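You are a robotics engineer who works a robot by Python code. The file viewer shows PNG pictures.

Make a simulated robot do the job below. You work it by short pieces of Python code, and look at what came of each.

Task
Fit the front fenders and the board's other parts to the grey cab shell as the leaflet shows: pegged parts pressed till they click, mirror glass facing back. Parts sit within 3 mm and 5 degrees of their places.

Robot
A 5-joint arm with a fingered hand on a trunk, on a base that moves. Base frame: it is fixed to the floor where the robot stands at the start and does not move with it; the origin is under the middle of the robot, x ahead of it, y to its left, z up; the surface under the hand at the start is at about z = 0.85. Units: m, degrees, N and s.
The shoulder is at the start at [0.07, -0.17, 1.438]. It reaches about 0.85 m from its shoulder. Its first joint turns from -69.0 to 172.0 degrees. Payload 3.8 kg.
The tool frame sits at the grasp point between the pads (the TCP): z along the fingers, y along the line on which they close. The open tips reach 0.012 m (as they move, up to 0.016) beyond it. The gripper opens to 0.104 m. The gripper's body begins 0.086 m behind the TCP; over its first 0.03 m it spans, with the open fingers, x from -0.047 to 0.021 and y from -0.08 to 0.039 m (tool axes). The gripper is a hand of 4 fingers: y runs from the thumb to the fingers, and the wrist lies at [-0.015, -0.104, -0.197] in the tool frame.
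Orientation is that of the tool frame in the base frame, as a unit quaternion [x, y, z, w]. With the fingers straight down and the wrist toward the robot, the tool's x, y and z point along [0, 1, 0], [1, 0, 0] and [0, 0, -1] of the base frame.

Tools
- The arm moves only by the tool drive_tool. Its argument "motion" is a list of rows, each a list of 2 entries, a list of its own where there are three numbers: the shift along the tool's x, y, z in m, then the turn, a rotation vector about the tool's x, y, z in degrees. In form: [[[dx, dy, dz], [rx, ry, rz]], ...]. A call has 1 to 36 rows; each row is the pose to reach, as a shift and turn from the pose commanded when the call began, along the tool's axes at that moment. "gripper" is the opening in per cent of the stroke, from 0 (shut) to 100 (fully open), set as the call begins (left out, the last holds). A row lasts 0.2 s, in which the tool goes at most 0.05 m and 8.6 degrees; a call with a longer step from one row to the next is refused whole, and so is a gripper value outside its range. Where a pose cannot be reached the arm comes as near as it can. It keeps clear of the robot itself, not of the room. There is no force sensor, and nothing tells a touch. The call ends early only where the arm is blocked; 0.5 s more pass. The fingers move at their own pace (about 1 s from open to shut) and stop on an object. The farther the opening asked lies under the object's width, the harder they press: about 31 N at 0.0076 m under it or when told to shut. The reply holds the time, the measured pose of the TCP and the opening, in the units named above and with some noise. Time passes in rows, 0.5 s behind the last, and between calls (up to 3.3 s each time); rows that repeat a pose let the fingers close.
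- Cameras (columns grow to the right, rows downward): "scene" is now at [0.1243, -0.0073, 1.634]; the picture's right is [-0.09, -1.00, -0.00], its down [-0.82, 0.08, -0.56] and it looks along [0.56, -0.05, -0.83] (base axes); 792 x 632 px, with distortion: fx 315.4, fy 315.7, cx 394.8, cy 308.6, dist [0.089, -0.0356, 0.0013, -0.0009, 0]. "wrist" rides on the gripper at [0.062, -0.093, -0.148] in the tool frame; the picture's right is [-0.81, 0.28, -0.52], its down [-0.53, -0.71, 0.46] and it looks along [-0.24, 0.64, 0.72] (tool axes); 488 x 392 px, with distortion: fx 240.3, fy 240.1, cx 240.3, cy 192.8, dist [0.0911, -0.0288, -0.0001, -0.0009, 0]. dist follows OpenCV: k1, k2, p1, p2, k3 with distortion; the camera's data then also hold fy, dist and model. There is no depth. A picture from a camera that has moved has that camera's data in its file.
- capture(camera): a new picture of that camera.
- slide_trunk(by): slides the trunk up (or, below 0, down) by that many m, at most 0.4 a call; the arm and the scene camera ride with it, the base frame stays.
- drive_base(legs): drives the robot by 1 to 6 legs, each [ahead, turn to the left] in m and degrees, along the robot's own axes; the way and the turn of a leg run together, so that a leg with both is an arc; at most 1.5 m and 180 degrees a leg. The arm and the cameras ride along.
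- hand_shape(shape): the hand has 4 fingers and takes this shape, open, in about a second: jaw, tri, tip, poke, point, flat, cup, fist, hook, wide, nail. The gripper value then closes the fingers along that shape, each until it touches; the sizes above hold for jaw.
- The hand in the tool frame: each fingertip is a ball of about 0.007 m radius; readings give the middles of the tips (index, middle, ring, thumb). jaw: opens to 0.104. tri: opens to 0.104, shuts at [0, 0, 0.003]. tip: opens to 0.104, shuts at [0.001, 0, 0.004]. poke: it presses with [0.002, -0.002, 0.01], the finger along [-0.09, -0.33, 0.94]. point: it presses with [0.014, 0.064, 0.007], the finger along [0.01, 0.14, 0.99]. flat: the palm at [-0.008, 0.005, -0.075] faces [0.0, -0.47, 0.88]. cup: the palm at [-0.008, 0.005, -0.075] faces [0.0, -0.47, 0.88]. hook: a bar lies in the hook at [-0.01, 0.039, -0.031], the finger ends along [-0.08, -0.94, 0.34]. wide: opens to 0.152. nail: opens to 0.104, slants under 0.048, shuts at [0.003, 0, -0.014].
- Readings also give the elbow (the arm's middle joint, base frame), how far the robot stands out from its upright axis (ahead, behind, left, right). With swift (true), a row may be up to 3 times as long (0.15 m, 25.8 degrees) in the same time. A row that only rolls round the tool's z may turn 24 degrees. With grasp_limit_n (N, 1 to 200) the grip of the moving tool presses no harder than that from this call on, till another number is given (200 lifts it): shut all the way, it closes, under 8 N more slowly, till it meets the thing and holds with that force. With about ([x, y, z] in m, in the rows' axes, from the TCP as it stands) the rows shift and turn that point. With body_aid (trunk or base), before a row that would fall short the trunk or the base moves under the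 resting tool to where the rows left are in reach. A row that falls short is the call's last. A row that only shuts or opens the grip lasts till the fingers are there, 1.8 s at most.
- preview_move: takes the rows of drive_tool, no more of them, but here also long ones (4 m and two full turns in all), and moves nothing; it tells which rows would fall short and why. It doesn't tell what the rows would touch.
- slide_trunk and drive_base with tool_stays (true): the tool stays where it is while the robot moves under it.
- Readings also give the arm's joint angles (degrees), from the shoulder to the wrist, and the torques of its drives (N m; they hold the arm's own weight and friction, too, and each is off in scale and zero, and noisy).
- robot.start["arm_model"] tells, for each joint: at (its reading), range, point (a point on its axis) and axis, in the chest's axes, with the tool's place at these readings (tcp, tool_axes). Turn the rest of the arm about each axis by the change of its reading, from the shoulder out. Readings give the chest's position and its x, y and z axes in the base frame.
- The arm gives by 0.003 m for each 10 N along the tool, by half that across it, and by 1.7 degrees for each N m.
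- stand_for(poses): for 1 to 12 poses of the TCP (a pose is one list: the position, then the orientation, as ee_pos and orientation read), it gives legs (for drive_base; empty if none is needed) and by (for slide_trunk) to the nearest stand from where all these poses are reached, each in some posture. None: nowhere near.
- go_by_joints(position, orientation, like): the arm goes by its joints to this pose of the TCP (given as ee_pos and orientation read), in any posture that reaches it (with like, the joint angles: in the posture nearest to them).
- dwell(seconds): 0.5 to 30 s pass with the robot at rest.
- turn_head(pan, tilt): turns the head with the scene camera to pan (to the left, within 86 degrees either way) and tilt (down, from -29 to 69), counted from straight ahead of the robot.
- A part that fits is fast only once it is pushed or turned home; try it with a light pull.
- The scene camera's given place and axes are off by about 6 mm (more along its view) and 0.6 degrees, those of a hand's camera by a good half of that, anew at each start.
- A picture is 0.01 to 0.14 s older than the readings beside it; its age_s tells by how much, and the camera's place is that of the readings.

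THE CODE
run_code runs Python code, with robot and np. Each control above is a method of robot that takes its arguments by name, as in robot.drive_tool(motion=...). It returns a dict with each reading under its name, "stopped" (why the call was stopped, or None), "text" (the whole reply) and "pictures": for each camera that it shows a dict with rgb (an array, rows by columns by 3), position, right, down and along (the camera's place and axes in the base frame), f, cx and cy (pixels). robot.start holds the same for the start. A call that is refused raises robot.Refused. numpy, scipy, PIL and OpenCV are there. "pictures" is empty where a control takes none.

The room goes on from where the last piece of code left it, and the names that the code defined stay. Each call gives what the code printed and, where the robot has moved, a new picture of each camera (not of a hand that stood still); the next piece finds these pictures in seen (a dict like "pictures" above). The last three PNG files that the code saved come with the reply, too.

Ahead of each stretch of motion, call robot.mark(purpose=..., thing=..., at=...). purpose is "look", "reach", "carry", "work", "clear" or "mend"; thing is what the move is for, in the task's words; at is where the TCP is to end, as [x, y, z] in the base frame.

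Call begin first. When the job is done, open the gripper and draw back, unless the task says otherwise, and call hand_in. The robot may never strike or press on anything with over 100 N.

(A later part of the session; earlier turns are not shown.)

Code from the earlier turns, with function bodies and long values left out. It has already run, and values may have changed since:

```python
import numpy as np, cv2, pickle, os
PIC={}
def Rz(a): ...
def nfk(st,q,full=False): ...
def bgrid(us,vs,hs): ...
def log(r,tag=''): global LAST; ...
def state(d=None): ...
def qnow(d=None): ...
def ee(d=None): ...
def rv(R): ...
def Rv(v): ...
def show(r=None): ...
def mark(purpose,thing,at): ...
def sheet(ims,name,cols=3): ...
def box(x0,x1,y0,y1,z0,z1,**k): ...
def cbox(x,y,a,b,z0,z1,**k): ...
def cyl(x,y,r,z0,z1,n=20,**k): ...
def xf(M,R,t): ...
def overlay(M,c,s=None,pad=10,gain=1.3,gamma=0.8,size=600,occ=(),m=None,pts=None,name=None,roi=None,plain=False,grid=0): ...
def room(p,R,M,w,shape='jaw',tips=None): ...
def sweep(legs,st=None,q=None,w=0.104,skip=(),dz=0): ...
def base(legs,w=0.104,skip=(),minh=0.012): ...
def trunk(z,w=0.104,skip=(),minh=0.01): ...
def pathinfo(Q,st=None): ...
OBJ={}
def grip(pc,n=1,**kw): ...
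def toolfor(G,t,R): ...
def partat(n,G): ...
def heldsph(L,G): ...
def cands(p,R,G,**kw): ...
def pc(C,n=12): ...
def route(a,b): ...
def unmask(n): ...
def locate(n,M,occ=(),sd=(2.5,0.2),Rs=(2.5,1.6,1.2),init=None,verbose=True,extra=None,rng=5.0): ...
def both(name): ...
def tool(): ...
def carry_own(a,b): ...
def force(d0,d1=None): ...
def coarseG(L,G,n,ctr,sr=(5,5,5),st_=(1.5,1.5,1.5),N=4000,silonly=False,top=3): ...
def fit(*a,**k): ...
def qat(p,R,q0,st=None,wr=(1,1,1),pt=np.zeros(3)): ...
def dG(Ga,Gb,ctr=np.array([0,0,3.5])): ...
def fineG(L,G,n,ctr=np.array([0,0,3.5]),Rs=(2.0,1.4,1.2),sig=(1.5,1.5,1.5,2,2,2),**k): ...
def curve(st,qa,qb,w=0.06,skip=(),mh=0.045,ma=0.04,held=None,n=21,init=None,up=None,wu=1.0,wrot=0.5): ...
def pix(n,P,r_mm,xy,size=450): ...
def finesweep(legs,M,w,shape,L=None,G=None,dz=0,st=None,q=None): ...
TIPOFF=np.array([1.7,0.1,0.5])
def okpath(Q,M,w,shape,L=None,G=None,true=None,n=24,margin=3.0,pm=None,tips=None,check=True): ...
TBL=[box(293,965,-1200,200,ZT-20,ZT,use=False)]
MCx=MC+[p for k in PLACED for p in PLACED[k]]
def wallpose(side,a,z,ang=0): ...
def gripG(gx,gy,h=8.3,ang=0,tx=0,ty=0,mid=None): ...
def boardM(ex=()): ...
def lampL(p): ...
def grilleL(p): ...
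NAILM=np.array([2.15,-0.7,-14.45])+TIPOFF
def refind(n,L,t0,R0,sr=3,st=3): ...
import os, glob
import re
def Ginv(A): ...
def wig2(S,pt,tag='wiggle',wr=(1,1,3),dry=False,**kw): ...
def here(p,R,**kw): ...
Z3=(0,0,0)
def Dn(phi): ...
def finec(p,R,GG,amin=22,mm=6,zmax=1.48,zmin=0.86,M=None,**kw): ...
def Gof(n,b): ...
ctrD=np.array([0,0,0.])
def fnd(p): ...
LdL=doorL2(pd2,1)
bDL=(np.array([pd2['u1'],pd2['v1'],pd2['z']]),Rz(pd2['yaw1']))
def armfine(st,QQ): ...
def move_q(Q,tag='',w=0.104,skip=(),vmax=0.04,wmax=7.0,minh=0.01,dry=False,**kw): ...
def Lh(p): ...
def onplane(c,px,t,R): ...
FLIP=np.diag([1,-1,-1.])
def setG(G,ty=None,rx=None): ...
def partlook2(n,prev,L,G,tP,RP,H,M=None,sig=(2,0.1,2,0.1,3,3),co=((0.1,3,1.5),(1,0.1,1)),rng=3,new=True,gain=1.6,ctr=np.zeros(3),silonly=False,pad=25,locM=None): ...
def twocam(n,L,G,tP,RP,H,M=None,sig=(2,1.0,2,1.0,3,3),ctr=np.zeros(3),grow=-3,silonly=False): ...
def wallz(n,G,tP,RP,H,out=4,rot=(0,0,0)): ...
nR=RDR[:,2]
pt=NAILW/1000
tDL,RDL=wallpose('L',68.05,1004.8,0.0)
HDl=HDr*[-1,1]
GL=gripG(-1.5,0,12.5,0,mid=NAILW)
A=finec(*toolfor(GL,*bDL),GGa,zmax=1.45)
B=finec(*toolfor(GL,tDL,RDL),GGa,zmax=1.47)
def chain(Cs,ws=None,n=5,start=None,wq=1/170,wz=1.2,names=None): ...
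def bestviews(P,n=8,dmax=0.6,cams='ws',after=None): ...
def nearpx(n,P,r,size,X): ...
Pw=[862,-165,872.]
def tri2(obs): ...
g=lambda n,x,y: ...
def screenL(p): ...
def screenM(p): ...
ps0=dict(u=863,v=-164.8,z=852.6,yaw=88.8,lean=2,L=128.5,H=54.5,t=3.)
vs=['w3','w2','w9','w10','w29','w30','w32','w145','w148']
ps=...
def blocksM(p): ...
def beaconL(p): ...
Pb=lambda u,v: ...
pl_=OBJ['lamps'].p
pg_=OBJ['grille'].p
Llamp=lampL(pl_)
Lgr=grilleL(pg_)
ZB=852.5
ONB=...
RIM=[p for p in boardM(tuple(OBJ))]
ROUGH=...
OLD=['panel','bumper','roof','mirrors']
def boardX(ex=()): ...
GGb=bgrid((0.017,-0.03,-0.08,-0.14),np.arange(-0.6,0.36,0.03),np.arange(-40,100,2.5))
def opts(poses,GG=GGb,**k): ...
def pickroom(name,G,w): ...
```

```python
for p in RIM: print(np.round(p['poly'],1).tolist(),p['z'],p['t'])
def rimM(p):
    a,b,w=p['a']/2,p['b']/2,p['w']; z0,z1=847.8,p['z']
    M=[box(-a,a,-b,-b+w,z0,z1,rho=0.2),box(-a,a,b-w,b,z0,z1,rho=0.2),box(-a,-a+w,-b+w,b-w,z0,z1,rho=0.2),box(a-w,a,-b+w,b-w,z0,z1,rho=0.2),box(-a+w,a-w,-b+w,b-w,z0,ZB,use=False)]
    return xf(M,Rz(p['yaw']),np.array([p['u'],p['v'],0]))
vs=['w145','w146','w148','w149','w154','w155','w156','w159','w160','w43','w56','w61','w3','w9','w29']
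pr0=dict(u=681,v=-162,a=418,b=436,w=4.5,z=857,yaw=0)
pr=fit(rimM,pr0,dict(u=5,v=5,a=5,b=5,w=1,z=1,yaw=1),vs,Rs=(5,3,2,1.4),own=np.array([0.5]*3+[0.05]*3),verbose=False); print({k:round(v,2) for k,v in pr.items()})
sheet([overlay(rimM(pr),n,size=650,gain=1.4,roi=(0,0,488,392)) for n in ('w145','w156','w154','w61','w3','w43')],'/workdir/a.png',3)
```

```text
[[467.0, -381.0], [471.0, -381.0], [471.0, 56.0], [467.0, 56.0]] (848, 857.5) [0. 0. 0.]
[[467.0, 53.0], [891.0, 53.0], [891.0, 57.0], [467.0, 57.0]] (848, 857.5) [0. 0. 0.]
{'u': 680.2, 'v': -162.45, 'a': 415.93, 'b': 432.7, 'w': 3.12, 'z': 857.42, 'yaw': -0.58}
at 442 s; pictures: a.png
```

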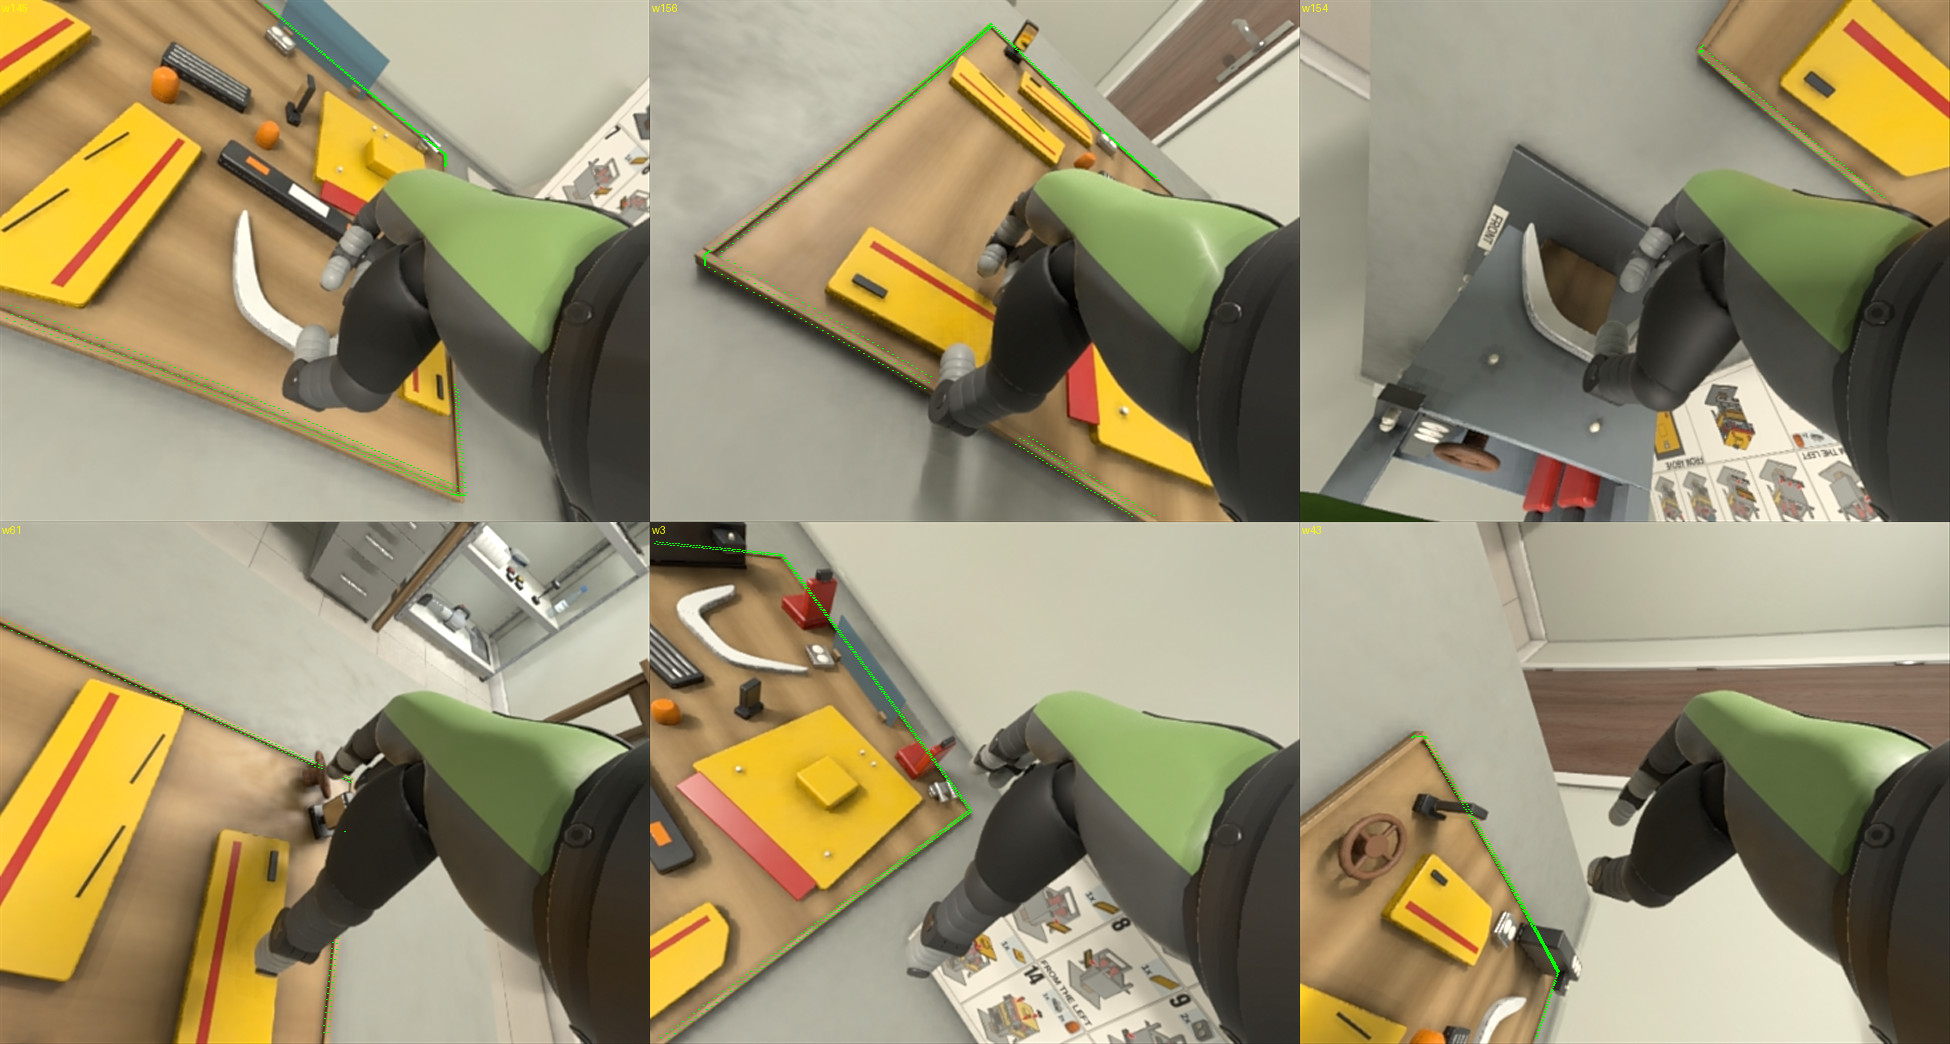

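```python
pr.update(u=678.5,a=420.,w=4.3); RIM=rimM(pr)
for p in RIM: p['use']=False
for nm,ws in (('lampB',(30,36)),):
    for ang in (0,180,90,-90):
        p,R=toolfor(gripG(0,0,10,ang,mid=NAILM),*ONB[nm][1]); print(nm,ang,{k:v for k,v in room(p*1000,R,boardX((nm,'doorL')),ws[abs(ang)==90],'nail').items() if v<12})
gp=lambda a,h=10: gripG(0,0,h,a,mid=NAILM)
FP=dict(lampL=wallpose('F',55.9,955.8,0),lampR=wallpose('F',-55.9,955.8,0),grille=wallpose('F',0,955.3,0))
PKA=opts([(*toolfor(gp(-90),*ONB['lampA'][1]),0)])
PKBH=opts([(*toolfor(gp(a),*ONB['lampB'][1]),c) for a,c in ((180,0),(0,0.6))]); PKBL=opts([(*toolfor(gp(a),*ONB['lampB'][1]),0) for a in (90,-90)])
PKG=opts([(*toolfor(gp(180),*ONB['grille'][1]),0)])
PL={}
for k in ('lampL','lampR'):
    PL[k,'H']=opts([(*toolfor(gp(0),*FP[k]),0)]); PL[k,'L']=opts([(*toolfor(gp(a),*FP[k]),0) for a in (90,-90)])
PL['grille']=opts([(*toolfor(gp(0),*FP['grille']),0)])
```

```text
lampB 0 {'index': 3.0, 'thumb': -2.2}
lampB 180 {'index': 0.0, 'middle': 9.7, 'thumb': 1.4}
lampB 90 {'index': 3.0, 'thumb': 1.4}
lampB -90 {'index': 3.0, 'thumb': 1.4}
0 
Traceback (most recent call last):
  File "code401", line 8, in <module>
    PKA=opts([(*toolfor(gp(-90),*ONB['lampA'][1]),0)])
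  File "code399", line 17, in opts
    print(); return np.concatenate(out)
                    ~~~~~~~~~~~~~~^^^^^
ValueError: need at least one array to concatenate
at 442 s; pictures: none, as the robot has not moved
```

```python
bA=ONB['lampA'][1]
for ang in (0,180,90,-90): R=toolfor(gp(ang),*bA)[1]; print(ang,round(np.degrees(np.arctan2(R[1,1],R[0,1]))))
GGc=bgrid((0.02,-0.02,-0.06),np.arange(-0.84,0.5,0.03),np.arange(-70,130,2.5)); pA=np.array([0.8376,-0.1128,0.849])
GGc=np.r_[GGc,bgrid((0.06,0.1,0.15,0.2,0.3,0.4),np.arange(0.3,0.62,0.03),np.arange(-120,60,2.5))]
for phi in range(-180,180,15):
    c=cands(pA,Dn(phi),GGc,w=0.05,ac=0.02,mm=3); c=c[c[:,3]<1.487]
    if len(c): b=c[np.argmin(np.linalg.norm(c[:,9:12],axis=1))]; k=c[:,0]<0.03; print(phi,len(c),k.sum(),b[:4].round(2),b[4:9].round(0),b[9:12].round(1))
    else: print(phi,0)
```

```text
0 -10
180 170
90 80
-90 -100
-180 0
-165 0
-150 0
-135 0
-120 12 0 [0.4  0.54 0.   1.18] [  36.   48.   56. -102.   88.] [-2.7  0.8  0.2]
-105 14 0 [ 0.4   0.54 -2.5   1.26] [ 30.  43.  55. -86.  80.] [-2.1  0.3  0.6]
-90 22 4 [ 0.4   0.54 -7.5   1.26] [ 30.  39.  60. -79.  66.] [-1.7 -0.1  0.6]
-75 39 10 [  0.4    0.54 -12.5    1.3 ] [ 31.  33.  54. -64.  50.] [-1.3 -0.3  0.6]
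-60 58 35 [  0.4    0.54 -25.     1.28] [ 41.  20.  50. -59.  26.] [-1.1 -0.4  0.3]
-45 81 60 [  0.3    0.54 -27.5    1.07] [ 77.  14.  24. -64.   5.] [-1.6  0.4 -0.1]
-30 103 69 [  0.4    0.54 -20.     1.12] [-61. 142.  69.  11. 150.] [-0.7  0.8  0.9]
-15 118 62 [ 0.02  0.03 22.5   1.2 ] [ 54.  23.  42. -63.  23.] [-0.9 -1.   0.2]
0 65 34 [ 0.02 -0.12 27.5   1.18] [ 55.  17.  44. -65.  16.] [-0.4 -1.1  0.1]
15 72 62 [ 0.02  0.06 25.    1.03] [-61. 143.  48.  32. 152.] [-1.8  0.3  0.6]
30 176 172 [ 0.02 -0.15 40.    1.07] [-61. 141.  57.  23. 150.] [-1.5 -0.2  0.8]
45 196 196 [ 0.02 -0.24 47.5   0.98] [-55. 140.  47.  41. 142.] [-2.3 -0.7  0.5]
60 92 92 [ 0.02 -0.21 55.    1.  ] [-51. 125.  42.  52. 121.] [-4.7 -1.1  0.8]
75 7 7 [ 0.02 -0.21 70.    1.03] [-52. 106.  23.  70. 102.] [-31.8  -1.3   2.1]
90 0
105 0
120 0
135 0
150 0
165 0
at 442 s; pictures: none, as the robot has not moved
```

```python
GGd=bgrid((0.018,-0.02),np.arange(-0.5,0.4,0.03),np.arange(-10,100,2.5))
for ang in (-90,-85,90):
  for ty in (-30,-20,-15,-10,10,15,20,30):
    G=gripG(0,0,10.5,ang,0,ty,mid=NAILM); p,R=toolfor(G,*bA)
    if R[0,2]<0: continue
    rm={k:v for k,v in room(p*1000,R,boardX(('lampA',)),36,'nail').items() if v<8}; c=finec(p,R,GGd,zmax=1.47,mm=5)
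    print(ang,ty,'phi',round(np.degrees(np.arctan2(R[1,1],R[0,1]))),rm,len(c))
    if len(c): pc(c[np.argsort(np.linalg.norm(c[:,9:12],axis=1))],1)
```

```text
-90 10 phi -100 {'index': 3.6, 'thumb': 1.9} 7
  u 0.02 v 0.01 h  60 z 1.155 q [ 45.  60.  29. -97. 112.] sens [-9.4 -1.5  0.7] arm 0.054
-90 15 phi -100 {'index': 3.6, 'thumb': 1.9} 15
  u 0.02 v 0.04 h  55 z 1.177 q [ 40.  56.  36. -94. 116.] sens [-5.9 -1.3  0.6] arm 0.051
-90 20 phi -100 {'index': 3.6, 'ring': 7.7, 'thumb': 1.9} 0
-90 30 phi -100 {'index': 3.6, 'middle': 7.8, 'ring': 1.8, 'thumb': 1.9} 0
-85 10 phi -95 {'index': 3.6, 'thumb': 1.9} 13
  u 0.02 v 0.04 h  55 z 1.160 q [ 43.  57.  35. -95. 107.] sens [-6.4 -1.3  0.4] arm 0.045
-85 15 phi -95 {'index': 3.6, 'thumb': 1.9} 21
  u 0.02 v 0.04 h  52 z 1.179 q [ 38.  54.  41. -93. 113.] sens [-4.4 -1.4  0.5] arm 0.041
-85 20 phi -95 {'index': 3.6, 'ring': 7.7, 'thumb': 1.9} 0
-85 30 phi -95 {'index': 3.6, 'middle': 7.8, 'ring': 1.8, 'thumb': 1.9} 0
90 -30 phi 80 {'index': 3.5, 'ring': -0.6, 'thumb': 2.0} 332
  u 0.02 v -0.32 h  52 z 0.955 q [-49. 140.  55.  28. 101.] sens [-1.7 -0.7  0.5] arm 0.055
90 -20 phi 80 {'index': 3.5, 'ring': -5.4, 'thumb': 2.0} 183
  u 0.02 v -0.23 h  52 z 0.978 q [-47. 129.  51.  41.  96.] sens [-3.  -1.   0.7] arm 0.066
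90 -15 phi 80 {'index': 3.5, 'ring': -6.8, 'thumb': 2.0} 101
  u 0.02 v -0.23 h  55 z 0.957 q [-48. 128.  42.  53.  99.] sens [-4.2 -1.2  0.4] arm 0.052
90 -10 phi 80 {'index': 3.5, 'middle': 7.4, 'ring': -8.9, 'thumb': 2.0} 61
  u 0.02 v -0.23 h  60 z 0.980 q [-50. 121.  35.  60.  99.] sens [-6.9 -1.4  0.5] arm 0.053
at 442 s; pictures: none, as the robot has not moved
```

```python
MFRONT=MCx
def placeopts(G,tP,RP,w,sym=(0,180),M=None,GG=None,mroom=1.0,**k):
    out=[]
    for s in sym:
        p,R=toolfor(G,tP,RP@Rz(s)); rm=room(p*1000,R,(MCx if M is None else M)+TBL,w,'nail')
        if min(rm.values())<mroom: continue
        c=finec(p,R,GGb if GG is None else GG,hc=-0.06,**{**dict(zmax=1.45,mm=8),**k})
        if len(c): out.append(np.c_[c,np.zeros(len(c)),np.full(len(c),s)])
    return np.concatenate(out) if out else np.zeros((0,16))
def pickopts(G,name,w,GG=None,ex=(),mroom=1.0,**k):
    p,R=toolfor(G,*ONB[name][1]); rm=room(p*1000,R,boardX((name,)+tuple(ex)),w,'nail')
    if min(rm.values())<mroom: return np.zeros((0,16))
    c=finec(p,R,GGb if GG is None else GG,hc=-0.06,**{**dict(zmax=1.45,mm=6),**k}); return np.c_[c,np.zeros((len(c),2))]
OPT={}
for key in [('lampA',-90,15),('lampA',-90,22),('lampA',90,-35),('lampB',90,0),('lampB',-90,0),('lampB',180,0),('grille',180,0)]:
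    nm,ang,ty=key; G=gripG(0,0,10.8 if ty else 10.3,ang,0,ty,mid=NAILM); w=36 if abs(ang)==90 else 30 if nm!='grille' else 35
    A_=pickopts(G,nm,w,ex=('doorL',),mroom=0.2); Bs={t:placeopts(G,*FP[t],w-10) for t in (('grille',) if nm=='grille' else ('lampL','lampR'))}
    OPT[key]=(G,A_,Bs); print(key,len(A_),{t:[(s,int((b[:,15]==s).sum())) for s in (0,180)] for t,b in Bs.items()})
```

```text
('lampA', -90, 15) 13 {'lampL': [(0, 0), (180, 294)], 'lampR': [(0, 596), (180, 0)]}
('lampA', -90, 22) 29 {'lampL': [(0, 0), (180, 0)], 'lampR': [(0, 577), (180, 0)]}
('lampA', 90, -35) 330 {'lampL': [(0, 661), (180, 0)], 'lampR': [(0, 0), (180, 0)]}
('lampB', 90, 0) 429 {'lampL': [(0, 393), (180, 0)], 'lampR': [(0, 0), (180, 673)]}
('lampB', -90, 0) 0 {'lampL': [(0, 0), (180, 393)], 'lampR': [(0, 673), (180, 0)]}
('lampB', 180, 0) 540 {'lampL': [(0, 0), (180, 587)], 'lampR': [(0, 0), (180, 578)]}
('grille', 180, 0) 541 {'grille': [(0, 0), (180, 578)]}
at 442 s; pictures: none, as the robot has not moved
```

```python
import itertools, io, contextlib
res=[]
for ka in [('lampA',-90,15),('lampA',-90,22),('lampA',90,-35)]:
  for kb in [('lampB',90,0),('lampB',180,0)]:
    for ta,tb in (('lampL','lampR'),('lampR','lampL')):
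      if not len(OPT[ka][2][ta]) or not len(OPT[kb][2][tb]): continue
      it={'A':(ka,ta),'B':(kb,tb),'G':(('grille',180,0),'grille')}
      for order in ('ABG','BAG')+(('AGB',) if kb[1]==180 else ()):
        Cs=[A,B]; nms=['pick door','place door']
        for o_ in order: k,t=it[o_]; Cs+=[OPT[k][1],OPT[k][2][t]]; nms+=[str(k),t]
        f=io.StringIO()
        with contextlib.redirect_stdout(f): o=chain(Cs,names=nms,ws=[0.2,0.3]+[0.12,0.3]*3)
        res.append((float(f.getvalue().split()[1]),f.getvalue(),o))
res.sort(key=lambda r:r[0])
for r in res[:3]: print(r[1])
print([r[0] for r in res])
```

```text
cost 18.54
  pick door  u 0.017 v 0.02 h  54 z 1.448 q [  6.  28.  64. -96. 128.] sens [-0.2 -1.2  0.9] arm 0.070 []
  place door u 0.017 v 0.02 h  24 z 1.451 q [ -8.  48.  71. -85. -68.] sens [-1.3 -0.8  1.7] arm 0.070 []
  ('lampB', 90, 0) u 0.017 v 0.03 h  30 z 1.356 q [ 17.  18.  76. -61.  30.] sens [ 0.3 -1.2  0.4] arm 0.068 [0. 0.]
  lampL      u 0.017 v 0.03 h -35 z 1.207 q [ 10.  15.  96. -16. 104.] sens [ 0.1 -0.4  0.1] arm 0.064 [0. 0.]
  ('lampA', -90, 22) u 0.017 v 0.03 h  55 z 1.223 q [ 33.  53.  38. -87. 126.] sens [-4.4 -1.4  1.1] arm 0.050 [0. 0.]
  lampR      u -0.140 v -0.30 h  25 z 1.434 q [-28.  53.  61.  46. -29.] sens [ 2.1 -0.5 -2.4] arm 0.070 [0. 0.]
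  ('grille', 180, 0) u 0.017 v -0.18 h  40 z 1.429 q [ 22.  18.  53. -42.  28.] sens [ 0.4 -0.9  0.4] arm 0.070 [0. 0.]
  grille     u 0.017 v -0.18 h   2 z 1.436 q [ -34.   44.   97.  -11. -134.] sens [ 1.3 -0.  -0.8] arm 0.070 [  0. 180.]

cost 18.90
  pick door  u 0.017 v 0.00 h  54 z 1.419 q [   7.   29.   70. -103.  128.] sens [-0.1 -1.3  0.8] arm 0.070 []
  place door u 0.017 v 0.00 h  26 z 1.462 q [-10.  48.  72. -86. -66.] sens [-1.1 -0.9  1.7] arm 0.070 []
  ('lampB', 90, 0) u 0.017 v 0.00 h  32 z 1.306 q [ 18.  20.  85. -71.  32.] sens [ 0.3 -1.3  0.4] arm 0.045 [0. 0.]
  lampL      u 0.017 v 0.00 h -35 z 1.134 q [ 11.  13. 110. -32. 103.] sens [-0.  -0.5  0.2] arm 0.064 [0. 0.]
  ('lampA', -90, 15) u 0.017 v 0.00 h  58 z 1.157 q [ 40.  57.  39. -99. 117.] sens [-5.4 -1.6  0.3] arm 0.035 [0. 0.]
  lampR      u -0.140 v -0.30 h  22 z 1.421 q [-25.  51.  61.  48. -35.] sens [ 2.  -0.4 -2.3] arm 0.070 [0. 0.]
  ('grille', 180, 0) u 0.017 v -0.18 h  40 z 1.429 q [ 22.  18.  53. -42.  28.] sens [ 0.4 -0.9  0.4] arm 0.070 [0. 0.]
  grille     u 0.017 v -0.18 h   2 z 1.436 q [ -34.   44.   97.  -11. -134.] sens [ 1.3 -0.  -0.8] arm 0.070 [  0. 180.]

cost 18.90
  pick door  u 0.017 v -0.06 h  60 z 1.442 q [ 11.  27.  60. -99. 132.] sens [-0.2 -1.2  0.8] arm 0.070 []
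  place door u 0.017 v -0.06 h  30 z 1.468 q [-13.  45.  78. -93. -60.] sens [-0.9 -1.1  1.6] arm 0.070 []
  ('lampA', 90, -35) u 0.017 v -0.06 h  45 z 1.069 q [-42. 114.  68.  20.  66.] sens [-3.8 -1.1  2. ] arm 0.048 [0. 0.]
  lampL      u 0.017 v -0.06 h -15 z 1.186 q [ -5.  47. 131. -76. 122.] sens [-0.3 -1.3  1.3] arm 0.070 [0. 0.]
  ('lampB', 90, 0) u 0.017 v -0.06 h  48 z 1.384 q [ 10.  27.  74. -59.  49.] sens [ 0.5 -1.   0.6] arm 0.070 [0. 0.]
  lampR      u -0.140 v -0.30 h  18 z 1.380 q [-18.  47.  61.  55. -46.] sens [ 1.8 -0.3 -2. ] arm 0.070 [  0. 180.]
  ('grille', 180, 0) u -0.030 v -0.21 h  40 z 1.387 q [ 33.  18.  43. -43.  25.] sens [ 0.2 -1.   0.4] arm 0.070 [0. 0.]
  grille     u -0.030 v -0.21 h   5 z 1.389 q [ -33.   48.  107.  -23. -129.] sens [ 1.5  0.2 -0.6] arm 0.070 [  0. 180.]

[18.54, 18.9, 18.9, 18.92, 19.51, 19.53, 19.56, 19.62, 19.62, 19.89, 19.98, 20.05, 20.21, 20.32, 21.01, 21.07, 21.1, 21.25, 21.34, 21.43]
at 442 s; pictures: none, as the robot has not moved
```

```python
mark('clear','right door',tool()[0]+np.array([0,-0.045,0]))
r=wig2([(nR*6,Z3),(nR*20,Z3),(nR*40,Z3)],pt,gripper=45,grasp_limit_n=200)
both('174'); PIC['w174']['own']=carry_own('w173','w174'); locate('w174',MCx,init=PIC['w174']['own'],rng=3); overlay(MCx,'w174',size=900,gain=2,roi=(90,100,320,330)).save('/workdir/a.png')
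stL=np.array([0.014,0.02,52.]); legs=route(state(),stL)[0]; s3=state().copy(); s3[3]=1.40
print(legs,sweep(legs,st=s3,w=0.05),finesweep([],MCx,46,'nail',dz=0.2))
```

```text
planned turn [-0.47 -0.04 -0.21] shift [ -0.4 -40.    0. ]
wiggle went [ -0.4 -43.2  -0.2] [-0.25 -0.01 -0.17] w 0.0465 None
w174 n 2461 mad 0.26 true-cam [-2.3 -0.7 -4.9] [0.17 0.08 0.12] true-ee [-2.7 -0.6 -4.5] true-fk [-2.3 -0.7 -4.9]
fine sweep {'hand': 35.4}
[[0, np.float64(90.42205535077733)], [np.float64(0.3780180444364405), 0], [0, np.float64(-38.98886246297732)]] {'hand': 0.087, 'arm': 0.049, 'umax': 0.021, 'end': array([ 0.014,  0.02 , 52.   ,  1.4  ])} 35.4
at 443 s; pictures: scene, wrist, a.png
```

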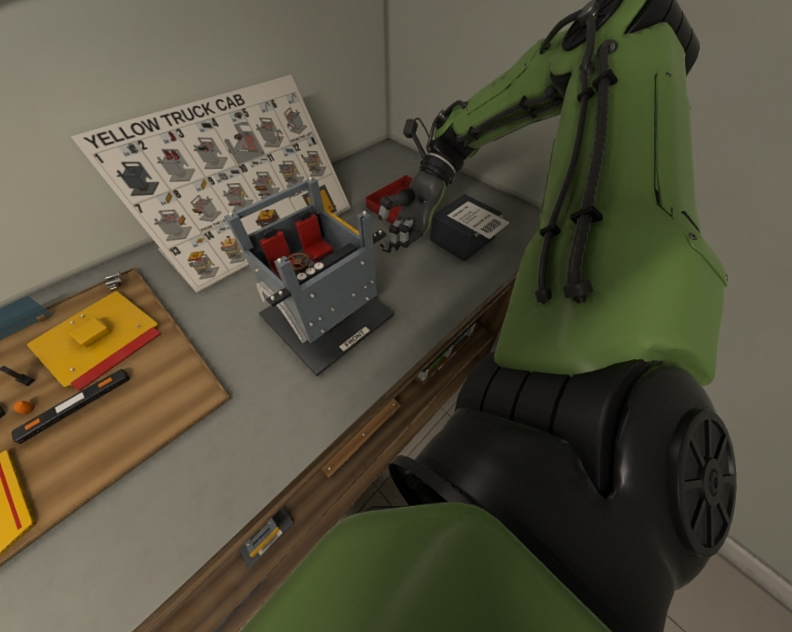

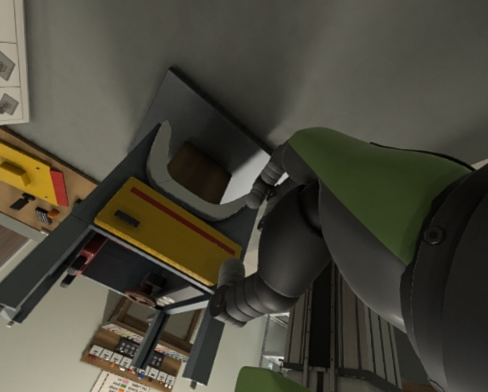

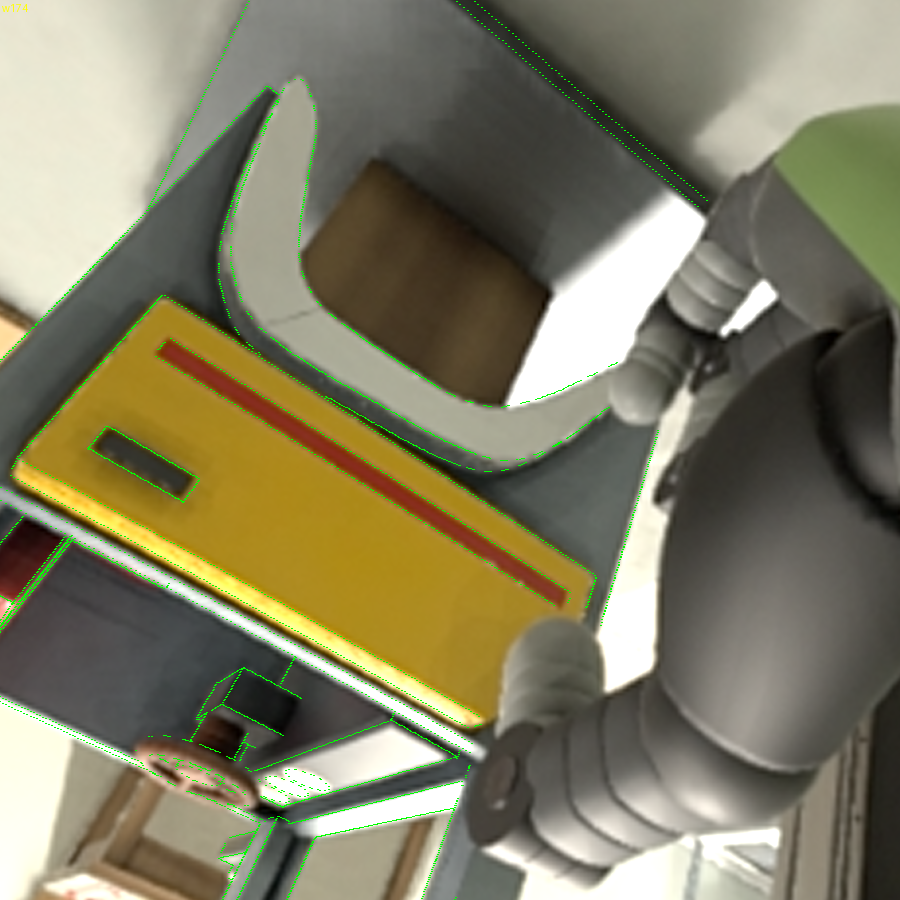

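```python
stL=np.array([0.011,0.02,53.]); legs=route(state(),stL)[0]
mark('reach','left door',toolfor(GL,*bDL)[0]+np.array([0,0,0.03]))
trunk(1.37,w=0.05,skip=('cab',)); base(legs,w=0.05); show(); both('175')
cP=here(*toolfor(GL,*bDL),hc=-0.05)
```

```text
trunk None [ 0.0209 -0.3574  0.5668  1.372 ]
{'hand': 0.055, 'arm': 0.071, 'umax': 0.021, 'end': array([ 0.0114,  0.0206, 53.    ,  1.372 ])}
base None [ 0.0248  0.0206 50.6114  1.3713]
t 453.7 stop None | st [ 0.0248  0.0206 50.6114  1.3713] q [ -46.7  119.2   74.6   81.  -131.3] 
  tcp [0.5773 0.1267 1.2001] y [ 0.0022 -0.0023 -1.    ] z [-0.8023  0.5969 -0.0031] w 0.0465 nail
  u 0.02 v 0.02 h  51 z 1.384 q [   5.   29.   80. -110.  125.] sens [-0.1 -1.5  0.8] arm 0.078
at 454 s; pictures: scene, wrist
```

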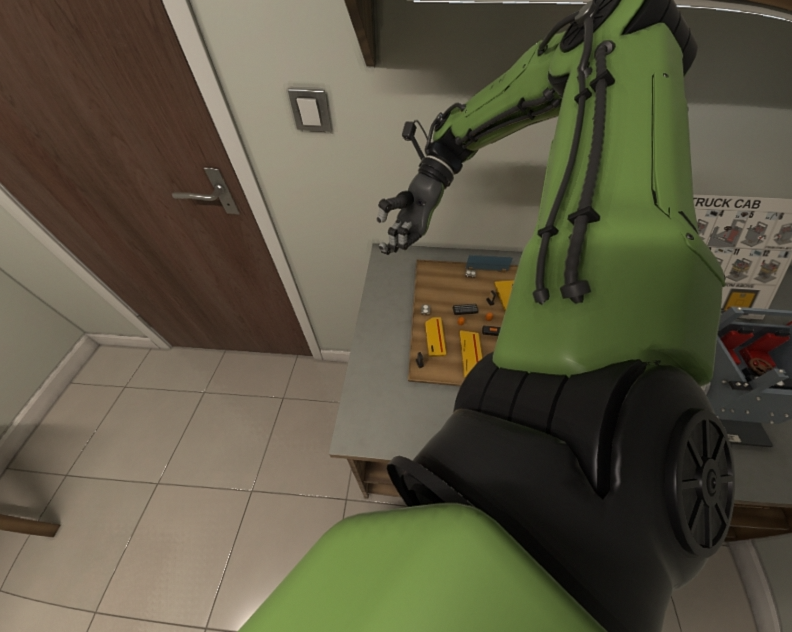

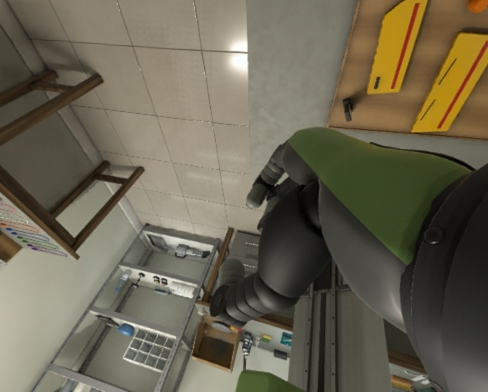

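```python
print(LAST['stands out'])
qP=cP[0,4:9]; s3=state().copy(); s3[3]=cP[0,3]+0.03; print(sweep([],w=0.05,dz=s3[3]-state()[3]))
Q=curve(s3,qnow(),qP,0.05,skip=('parts',),mh=0.06)[1::2]
trunk(s3[3],w=0.05); pathinfo(Q); okpath(Q,boardX()+MCx+TBL,46,'nail',n=70,margin=12)
move_q(Q,'to door L',w=0.05,skip=('parts',),minh=0.005)
both('176'); locate('w176',boardX(('doorL',)),rng=7); bDL2=refind('w176',LdL,*bDL); overlay(boardX(),'w176',size=1000,gain=1.3,roi=(0,0,400,392)).save('/workdir/a.png')
```

```text
[0.523, 0.272, 0.309, 0.617]
{'hand': 0.094, 'arm': 0.041, 'umax': 0.025, 'end': array([ 0.0248,  0.0206, 50.6114,  1.4136])}
trunk None [ 0.0243  0.019  50.6603  1.4134]
path len 0.436 direct 0.364 via [0.64 0.13 1.11] [0.68 0.09 1.01] [0.66 0.03 0.95]
room {} qm 5.4
[25, 25, 4] rows {'hand': 0.021, 'at': 0.99, 'arm': 0.043, 'self': 0.136, 'qm': 5.4} every row is in reach
t 467.6 stop None | st [ 0.0238  0.0193 50.6529  1.4134] q [   5.2   29.6   80.  -109.3  125.3] 
  tcp [ 0.599  -0.0063  0.8828] y [ 0.1074 -0.9942 -0.0015] z [ 0.0022  0.0018 -1.    ] w 0.0465 nail
w176 n 1164 mad 0.34 true-cam [-1.7  1.6 -0.2] [ 0.15  0.11 -0.11] true-ee [-2.6  0.8 -1.2] true-fk [-1.7  1.6 -0.2]
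u=601.17(0.09) v=-5.81(0.04) yaw=6.02(0.08)
   w176:n328/0.29
tips in part frame [[-1.7, -30.1, 43.0], [-11.6, 4.1, 76.0], [-2.0, 31.4, 44.0]]
at 468 s; pictures: scene, wrist, a.png
```

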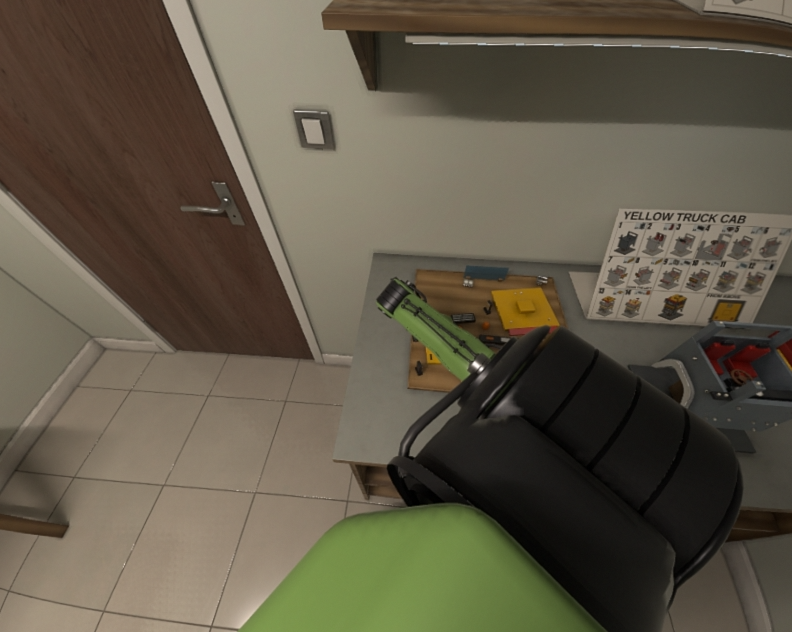

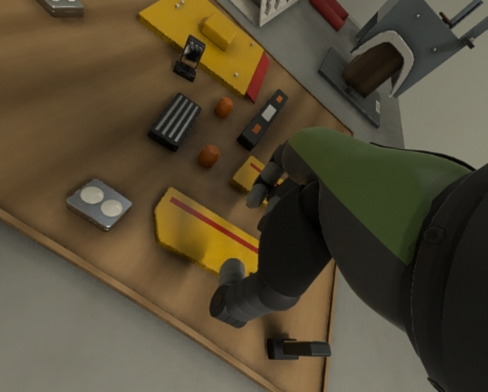

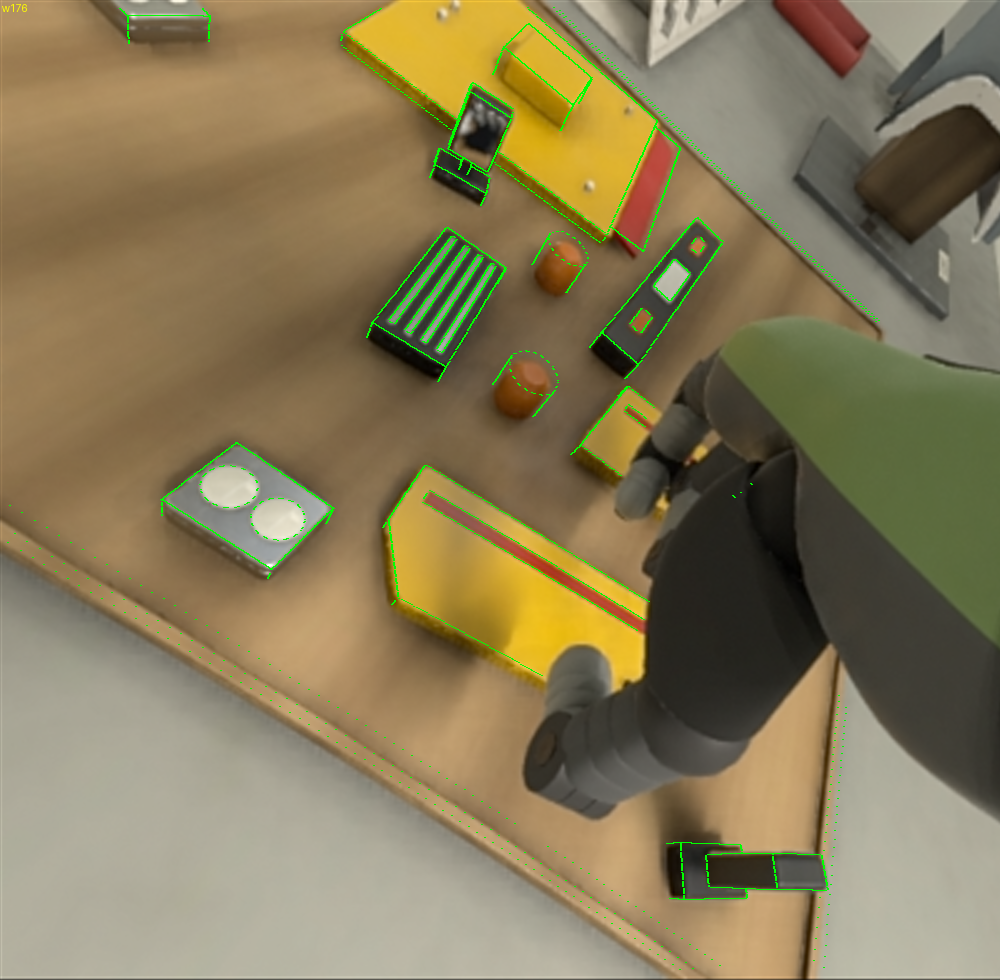

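```python
d0=LAST.copy(); r=log(robot.slide_trunk(by=-0.0308),'down'); print(r['stopped'],force(d0)); assert force(d0)[2]>-3.5
mark('carry','left door',tDL/1000)
r=grip(0,1,grasp_limit_n=5); r=grip(0,1,grasp_limit_n=12)
both('177'); locate('w177',boardX(('doorL',)),init=carry_own('w176','w177'),rng=2); bDL3=refind('w177',LdL,*bDL2); E0=Gof('w177',bDL3); print(E0[0],rv(E0[1]@FLIP))
h_=(np.array(LAST['fingertips'])[[0,3]]*1000+TIPOFF-E0[0])@E0[1]; assert h_[:,2].max()<15
r=log(robot.slide_trunk(by=0.045),'up'); print(r['stopped'],(np.array(LAST['fingertips'])*1000).round(1)[[0,3]].tolist())
both('178'); PIC['w178']['own']=carry_own('w177','w178'); unmask('w178')
E1=coarseG(LdL,E0,'w178',ctrD,(1,3,2),(1,0.2,1)); E1=fineG(LdL,E1,'w178',ctr=ctrD,sig=(2,0.1,2,0.5,3,3)); dG(E0,E1,ctrD)
sheet([overlay(xf(LdL,*partat(n,G)[::-1]),n,size=750,gain=1.4,roi=(135,150,275,290)) for n,G in (('w177',E0),('w178',E1))],'/workdir/a.png',2)
```

```text
None [ 0.3 -0.4 -0.5]
grip None 0.0402 [[0.0008, 0.0268, -0.0139], [-0.0081, -0.0036, -0.0516], [-0.0257, -0.0069, -0.0596], [0.0008, -0.0285, -0.0146]]
grip None 0.0401 [[0.002, 0.0261, -0.0139], [-0.0085, -0.0029, -0.0582], [-0.0244, -0.0055, -0.0653], [0.0029, -0.0279, -0.0151]]
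w177 n 1130 mad 0.35 true-cam [-2.1  2.  -1.6] [ 0.12  0.09 -0.18] true-ee [-3.   1.4 -1.3] true-fk [-2.1  2.  -1.6]
u=601.54(0.09) v=-6.04(0.06) yaw=6.88(0.11)
   w177:n282/0.26
tips in part frame [[-1.5, -25.7, 12.0], [-11.6, 3.3, 56.4], [0.1, 28.3, 13.4]]
[ 4.8916  0.5028 -1.2673] [-0.1963  0.0038 -0.7089]
None [[2.0, 26.1, -13.9], [2.9, -27.9, -15.1]]
Traceback (most recent call last):
  File "code409", line 7, in <module>
    both('178'); PIC['w178']['own']=carry_own('w177','w178'); unmask('w178')
    ~~~~^^^^^^^
ValueError: setting an array element with a sequence. The requested array has an inhomogeneous shape after 2 dimensions. The detected shape was (2, 3) + inhomogeneous part.
at 472 s; pictures: scene, wrist
```

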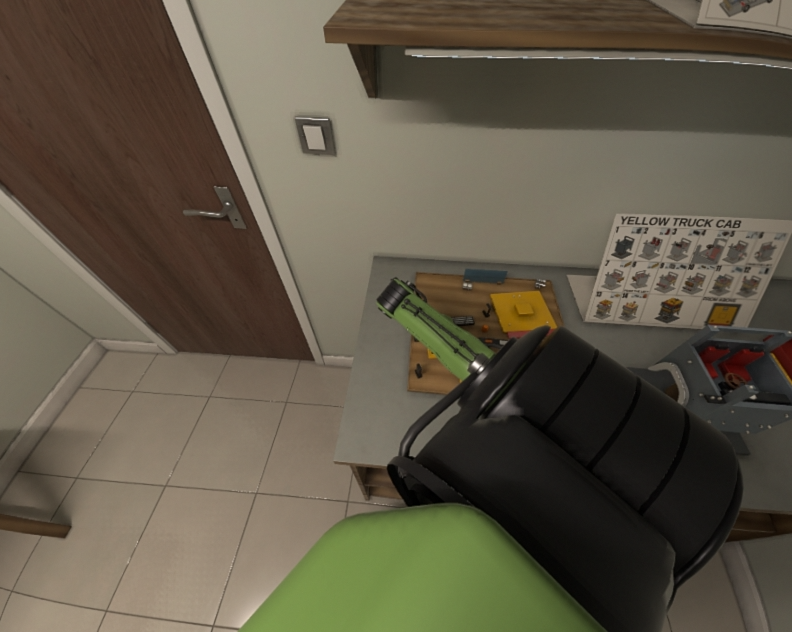

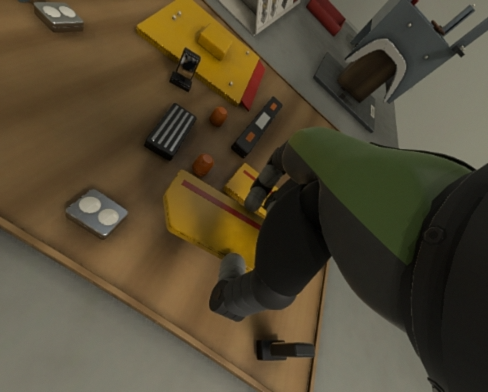

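```python
DL0=E0
txt='\n'.join(open(f).read() for f in sorted(glob.glob('/workdir/lib*.py'),key=lambda s:int(''.join(c for c in s if c.isdigit()))))
for l in txt.split('\n'):
    if re.search(r'\bE0\b',l): print(l[:300])
import types, builtins
used=set()
def gnames(co):
    import dis
    for i in dis.get_instructions(co):
        if i.opname=='LOAD_GLOBAL': used.add(i.argval)
    for k in co.co_consts:
        if isinstance(k,types.CodeType): gnames(k)
for k,f in list(globals().items()):
    if isinstance(f,types.FunctionType) and f.__globals__ is globals(): gnames(f.__code__)
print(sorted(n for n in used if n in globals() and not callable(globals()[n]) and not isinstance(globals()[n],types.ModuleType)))
```

```text
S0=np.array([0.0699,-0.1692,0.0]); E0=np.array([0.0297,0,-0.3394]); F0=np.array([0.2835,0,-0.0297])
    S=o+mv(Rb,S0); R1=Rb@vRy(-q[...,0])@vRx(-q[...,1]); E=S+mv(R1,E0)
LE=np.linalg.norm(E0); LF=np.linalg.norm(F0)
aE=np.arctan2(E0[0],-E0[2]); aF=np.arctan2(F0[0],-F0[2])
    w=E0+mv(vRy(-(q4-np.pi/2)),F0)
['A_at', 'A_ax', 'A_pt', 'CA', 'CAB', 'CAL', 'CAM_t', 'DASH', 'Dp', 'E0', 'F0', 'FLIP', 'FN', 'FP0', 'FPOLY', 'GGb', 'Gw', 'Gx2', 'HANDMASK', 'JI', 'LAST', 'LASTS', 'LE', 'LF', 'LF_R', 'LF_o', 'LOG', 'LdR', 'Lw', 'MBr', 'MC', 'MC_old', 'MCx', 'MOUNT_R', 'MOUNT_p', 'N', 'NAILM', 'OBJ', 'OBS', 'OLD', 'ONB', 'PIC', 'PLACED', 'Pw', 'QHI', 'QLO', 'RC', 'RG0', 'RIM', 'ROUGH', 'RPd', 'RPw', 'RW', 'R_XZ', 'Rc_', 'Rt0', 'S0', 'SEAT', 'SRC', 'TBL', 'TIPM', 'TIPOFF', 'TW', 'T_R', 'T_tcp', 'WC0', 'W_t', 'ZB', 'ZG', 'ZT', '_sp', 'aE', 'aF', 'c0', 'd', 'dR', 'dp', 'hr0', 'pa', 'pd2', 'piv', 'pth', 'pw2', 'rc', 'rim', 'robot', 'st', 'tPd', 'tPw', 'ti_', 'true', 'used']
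at 472 s; pictures: none, as the robot has not moved
```

```python
E0=np.array([0.0297,0,-0.3394]); print((nfk(state(),qnow())[0]-ee(LAST)[0])*1000)
both('178'); PIC['w178']['own']=carry_own('w177','w178'); unmask('w178')
DL1=coarseG(LdL,DL0,'w178',ctrD,(1,3,2),(1,0.2,1)); DL1=fineG(LdL,DL1,'w178',ctr=ctrD,sig=(2,0.1,2,0.5,3,3)); dG(DL0,DL1,ctrD)
sheet([overlay(xf(LdL,*partat(n,G)[::-1]),n,size=750,gain=1.4,roi=(135,150,275,290)) for n,G in (('w177',DL0),('w178',DL1))],'/workdir/a.png',2)
for h in (16,19,22,25,28): pc(finec(*toolfor(DL1,tDL,RDL),np.array([[*state()[:2],h]]),zmax=1.49,hc=-0.06))
```

```text
[0.2301 0.6578 0.89  ]
tx=-0.17(0.06) ty=-0.09(0.10) tz=-0.15(0.15) rx=-0.82(0.23) ry=-1.25(0.33) rz=0.94(0.23)
   w178:n445/0.30
   change in hand: at ctr [-0.2 -0.1 -0.1] deg [-0.8 -1.2  0.9]
   change in hand: at ctr [-0.4 -0.2  0.1] deg [-1.1 -2.5  0.5]
  u 0.02 v 0.02 h  16 z 1.331 q [  -0.   53.   90. -105.  -78.] sens [-2.1 -1.3  1.4] arm 0.070
  u 0.02 v 0.02 h  19 z 1.380 q [ -4.  51.  83. -98. -73.] sens [-1.8 -1.1  1.5] arm 0.070
  u 0.02 v 0.02 h  22 z 1.420 q [ -7.  50.  77. -92. -69.] sens [-1.5 -0.9  1.6] arm 0.070
  u 0.02 v 0.02 h  25 z 1.454 q [ -9.  48.  70. -86. -65.] sens [-1.3 -0.8  1.7] arm 0.070
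at 472 s; pictures: a.png
```

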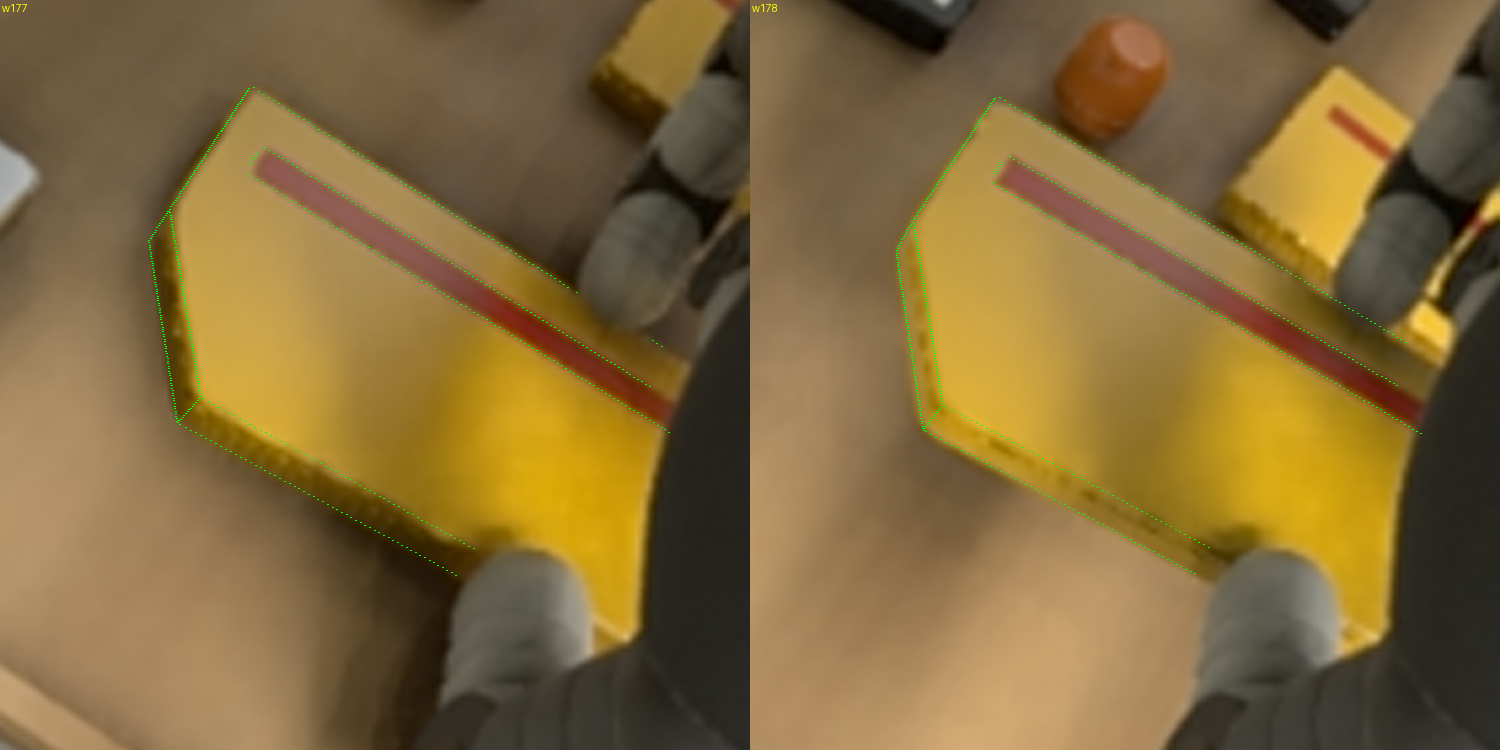

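```python
DLg=(DL1[0],Rv([0.8,-3,0])@DL1[1])
for h in (19,22,25): pc(finec(*toolfor((DL1[0],Rv([0.8,-6,0])@DL1[1]),tDL,RDL),np.array([[*state()[:2],h]]),zmax=1.49,hc=-0.06))
s3=state().copy(); s3[2]=22.; ptD=(DLg[0]+DLg[1]@np.r_[np.mean(HDl,0),0])/1000; nL=RDL[:,2]
q90,e=qat(*toolfor(DLg,tDL+nL*85,RDL),np.array([-7,50,77,-92,-69.]),s3,(1,1,3),ptD); print(q90.round(1),e.round(1))
st=state(); Q=curve(st,qnow(),q90,0.05,skip=(),held=heldsph(LdL,DL1),mh=0.04,init=[(0,0,0,0,0),(0,0,25,0,0),(15,0,0,0,0),(0,-20,20,0,0)])[1::2]; pathinfo(Q)
okpath(Q,boardX(('doorL',))+MCx+TBL,40,'nail',LdL,DL1,n=70,margin=12,pm=12,check=False); move_q(Q,'door L up',w=0.05,skip=('parts',),vmax=0.03,wmax=6,dry=True)
print([np.round(nfk(st,q)[0],3).tolist() for q in Q[::2]])
legs=[[0,22-st[2]]]; print(sweep(legs,q=q90,w=0.05,skip=('cab',)),finesweep([[0,19.5-st[2]]],MCx+boardX(('doorL',)),40,'nail',LdL,DL1,q=q90))
```

```text
u 0.02 v 0.02 h  19 z 1.377 q [   1.   50.   79. -101.  -72.] sens [-2.  -1.   1.4] arm 0.070
  u 0.02 v 0.02 h  22 z 1.422 q [ -2.  49.  71. -94. -68.] sens [-1.7 -0.8  1.5] arm 0.070
  u 0.02 v 0.02 h  25 z 1.458 q [ -3.  47.  63. -88. -65.] sens [-1.6 -0.6  1.6] arm 0.070
[  -2.6   43.4   85.  -103.2  -68. ] [-6.  -0.1  0. ]
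path len 0.235 direct 0.171 via [ 0.65 -0.05  1.  ] [ 0.65 -0.08  1.03] [ 0.66 -0.12  1.04]
room {} qm 4.0
[29, 5] rows {'hand': 0.036, 'at': 0.0, 'arm': 0.07, 'self': 0.137, 'qm': 4.0} every row is in reach
[[0.614, -0.013, 0.918], [0.636, -0.026, 0.958], [0.648, -0.039, 0.988], [0.652, -0.053, 1.006], [0.653, -0.067, 1.017], [0.653, -0.083, 1.028], [0.654, -0.1, 1.037], [0.656, -0.117, 1.042], [0.657, -0.132, 1.036], [0.657, -0.147, 1.017]]
fine sweep {'hand': 50.1, 'part': 36.6}
{'hand': 0.024, 'arm': 0.152, 'umax': 0.025, 'end': array([ 0.0247,  0.0192, 22.    ,  1.4281])} 36.6
at 472 s; pictures: scene, wrist
```

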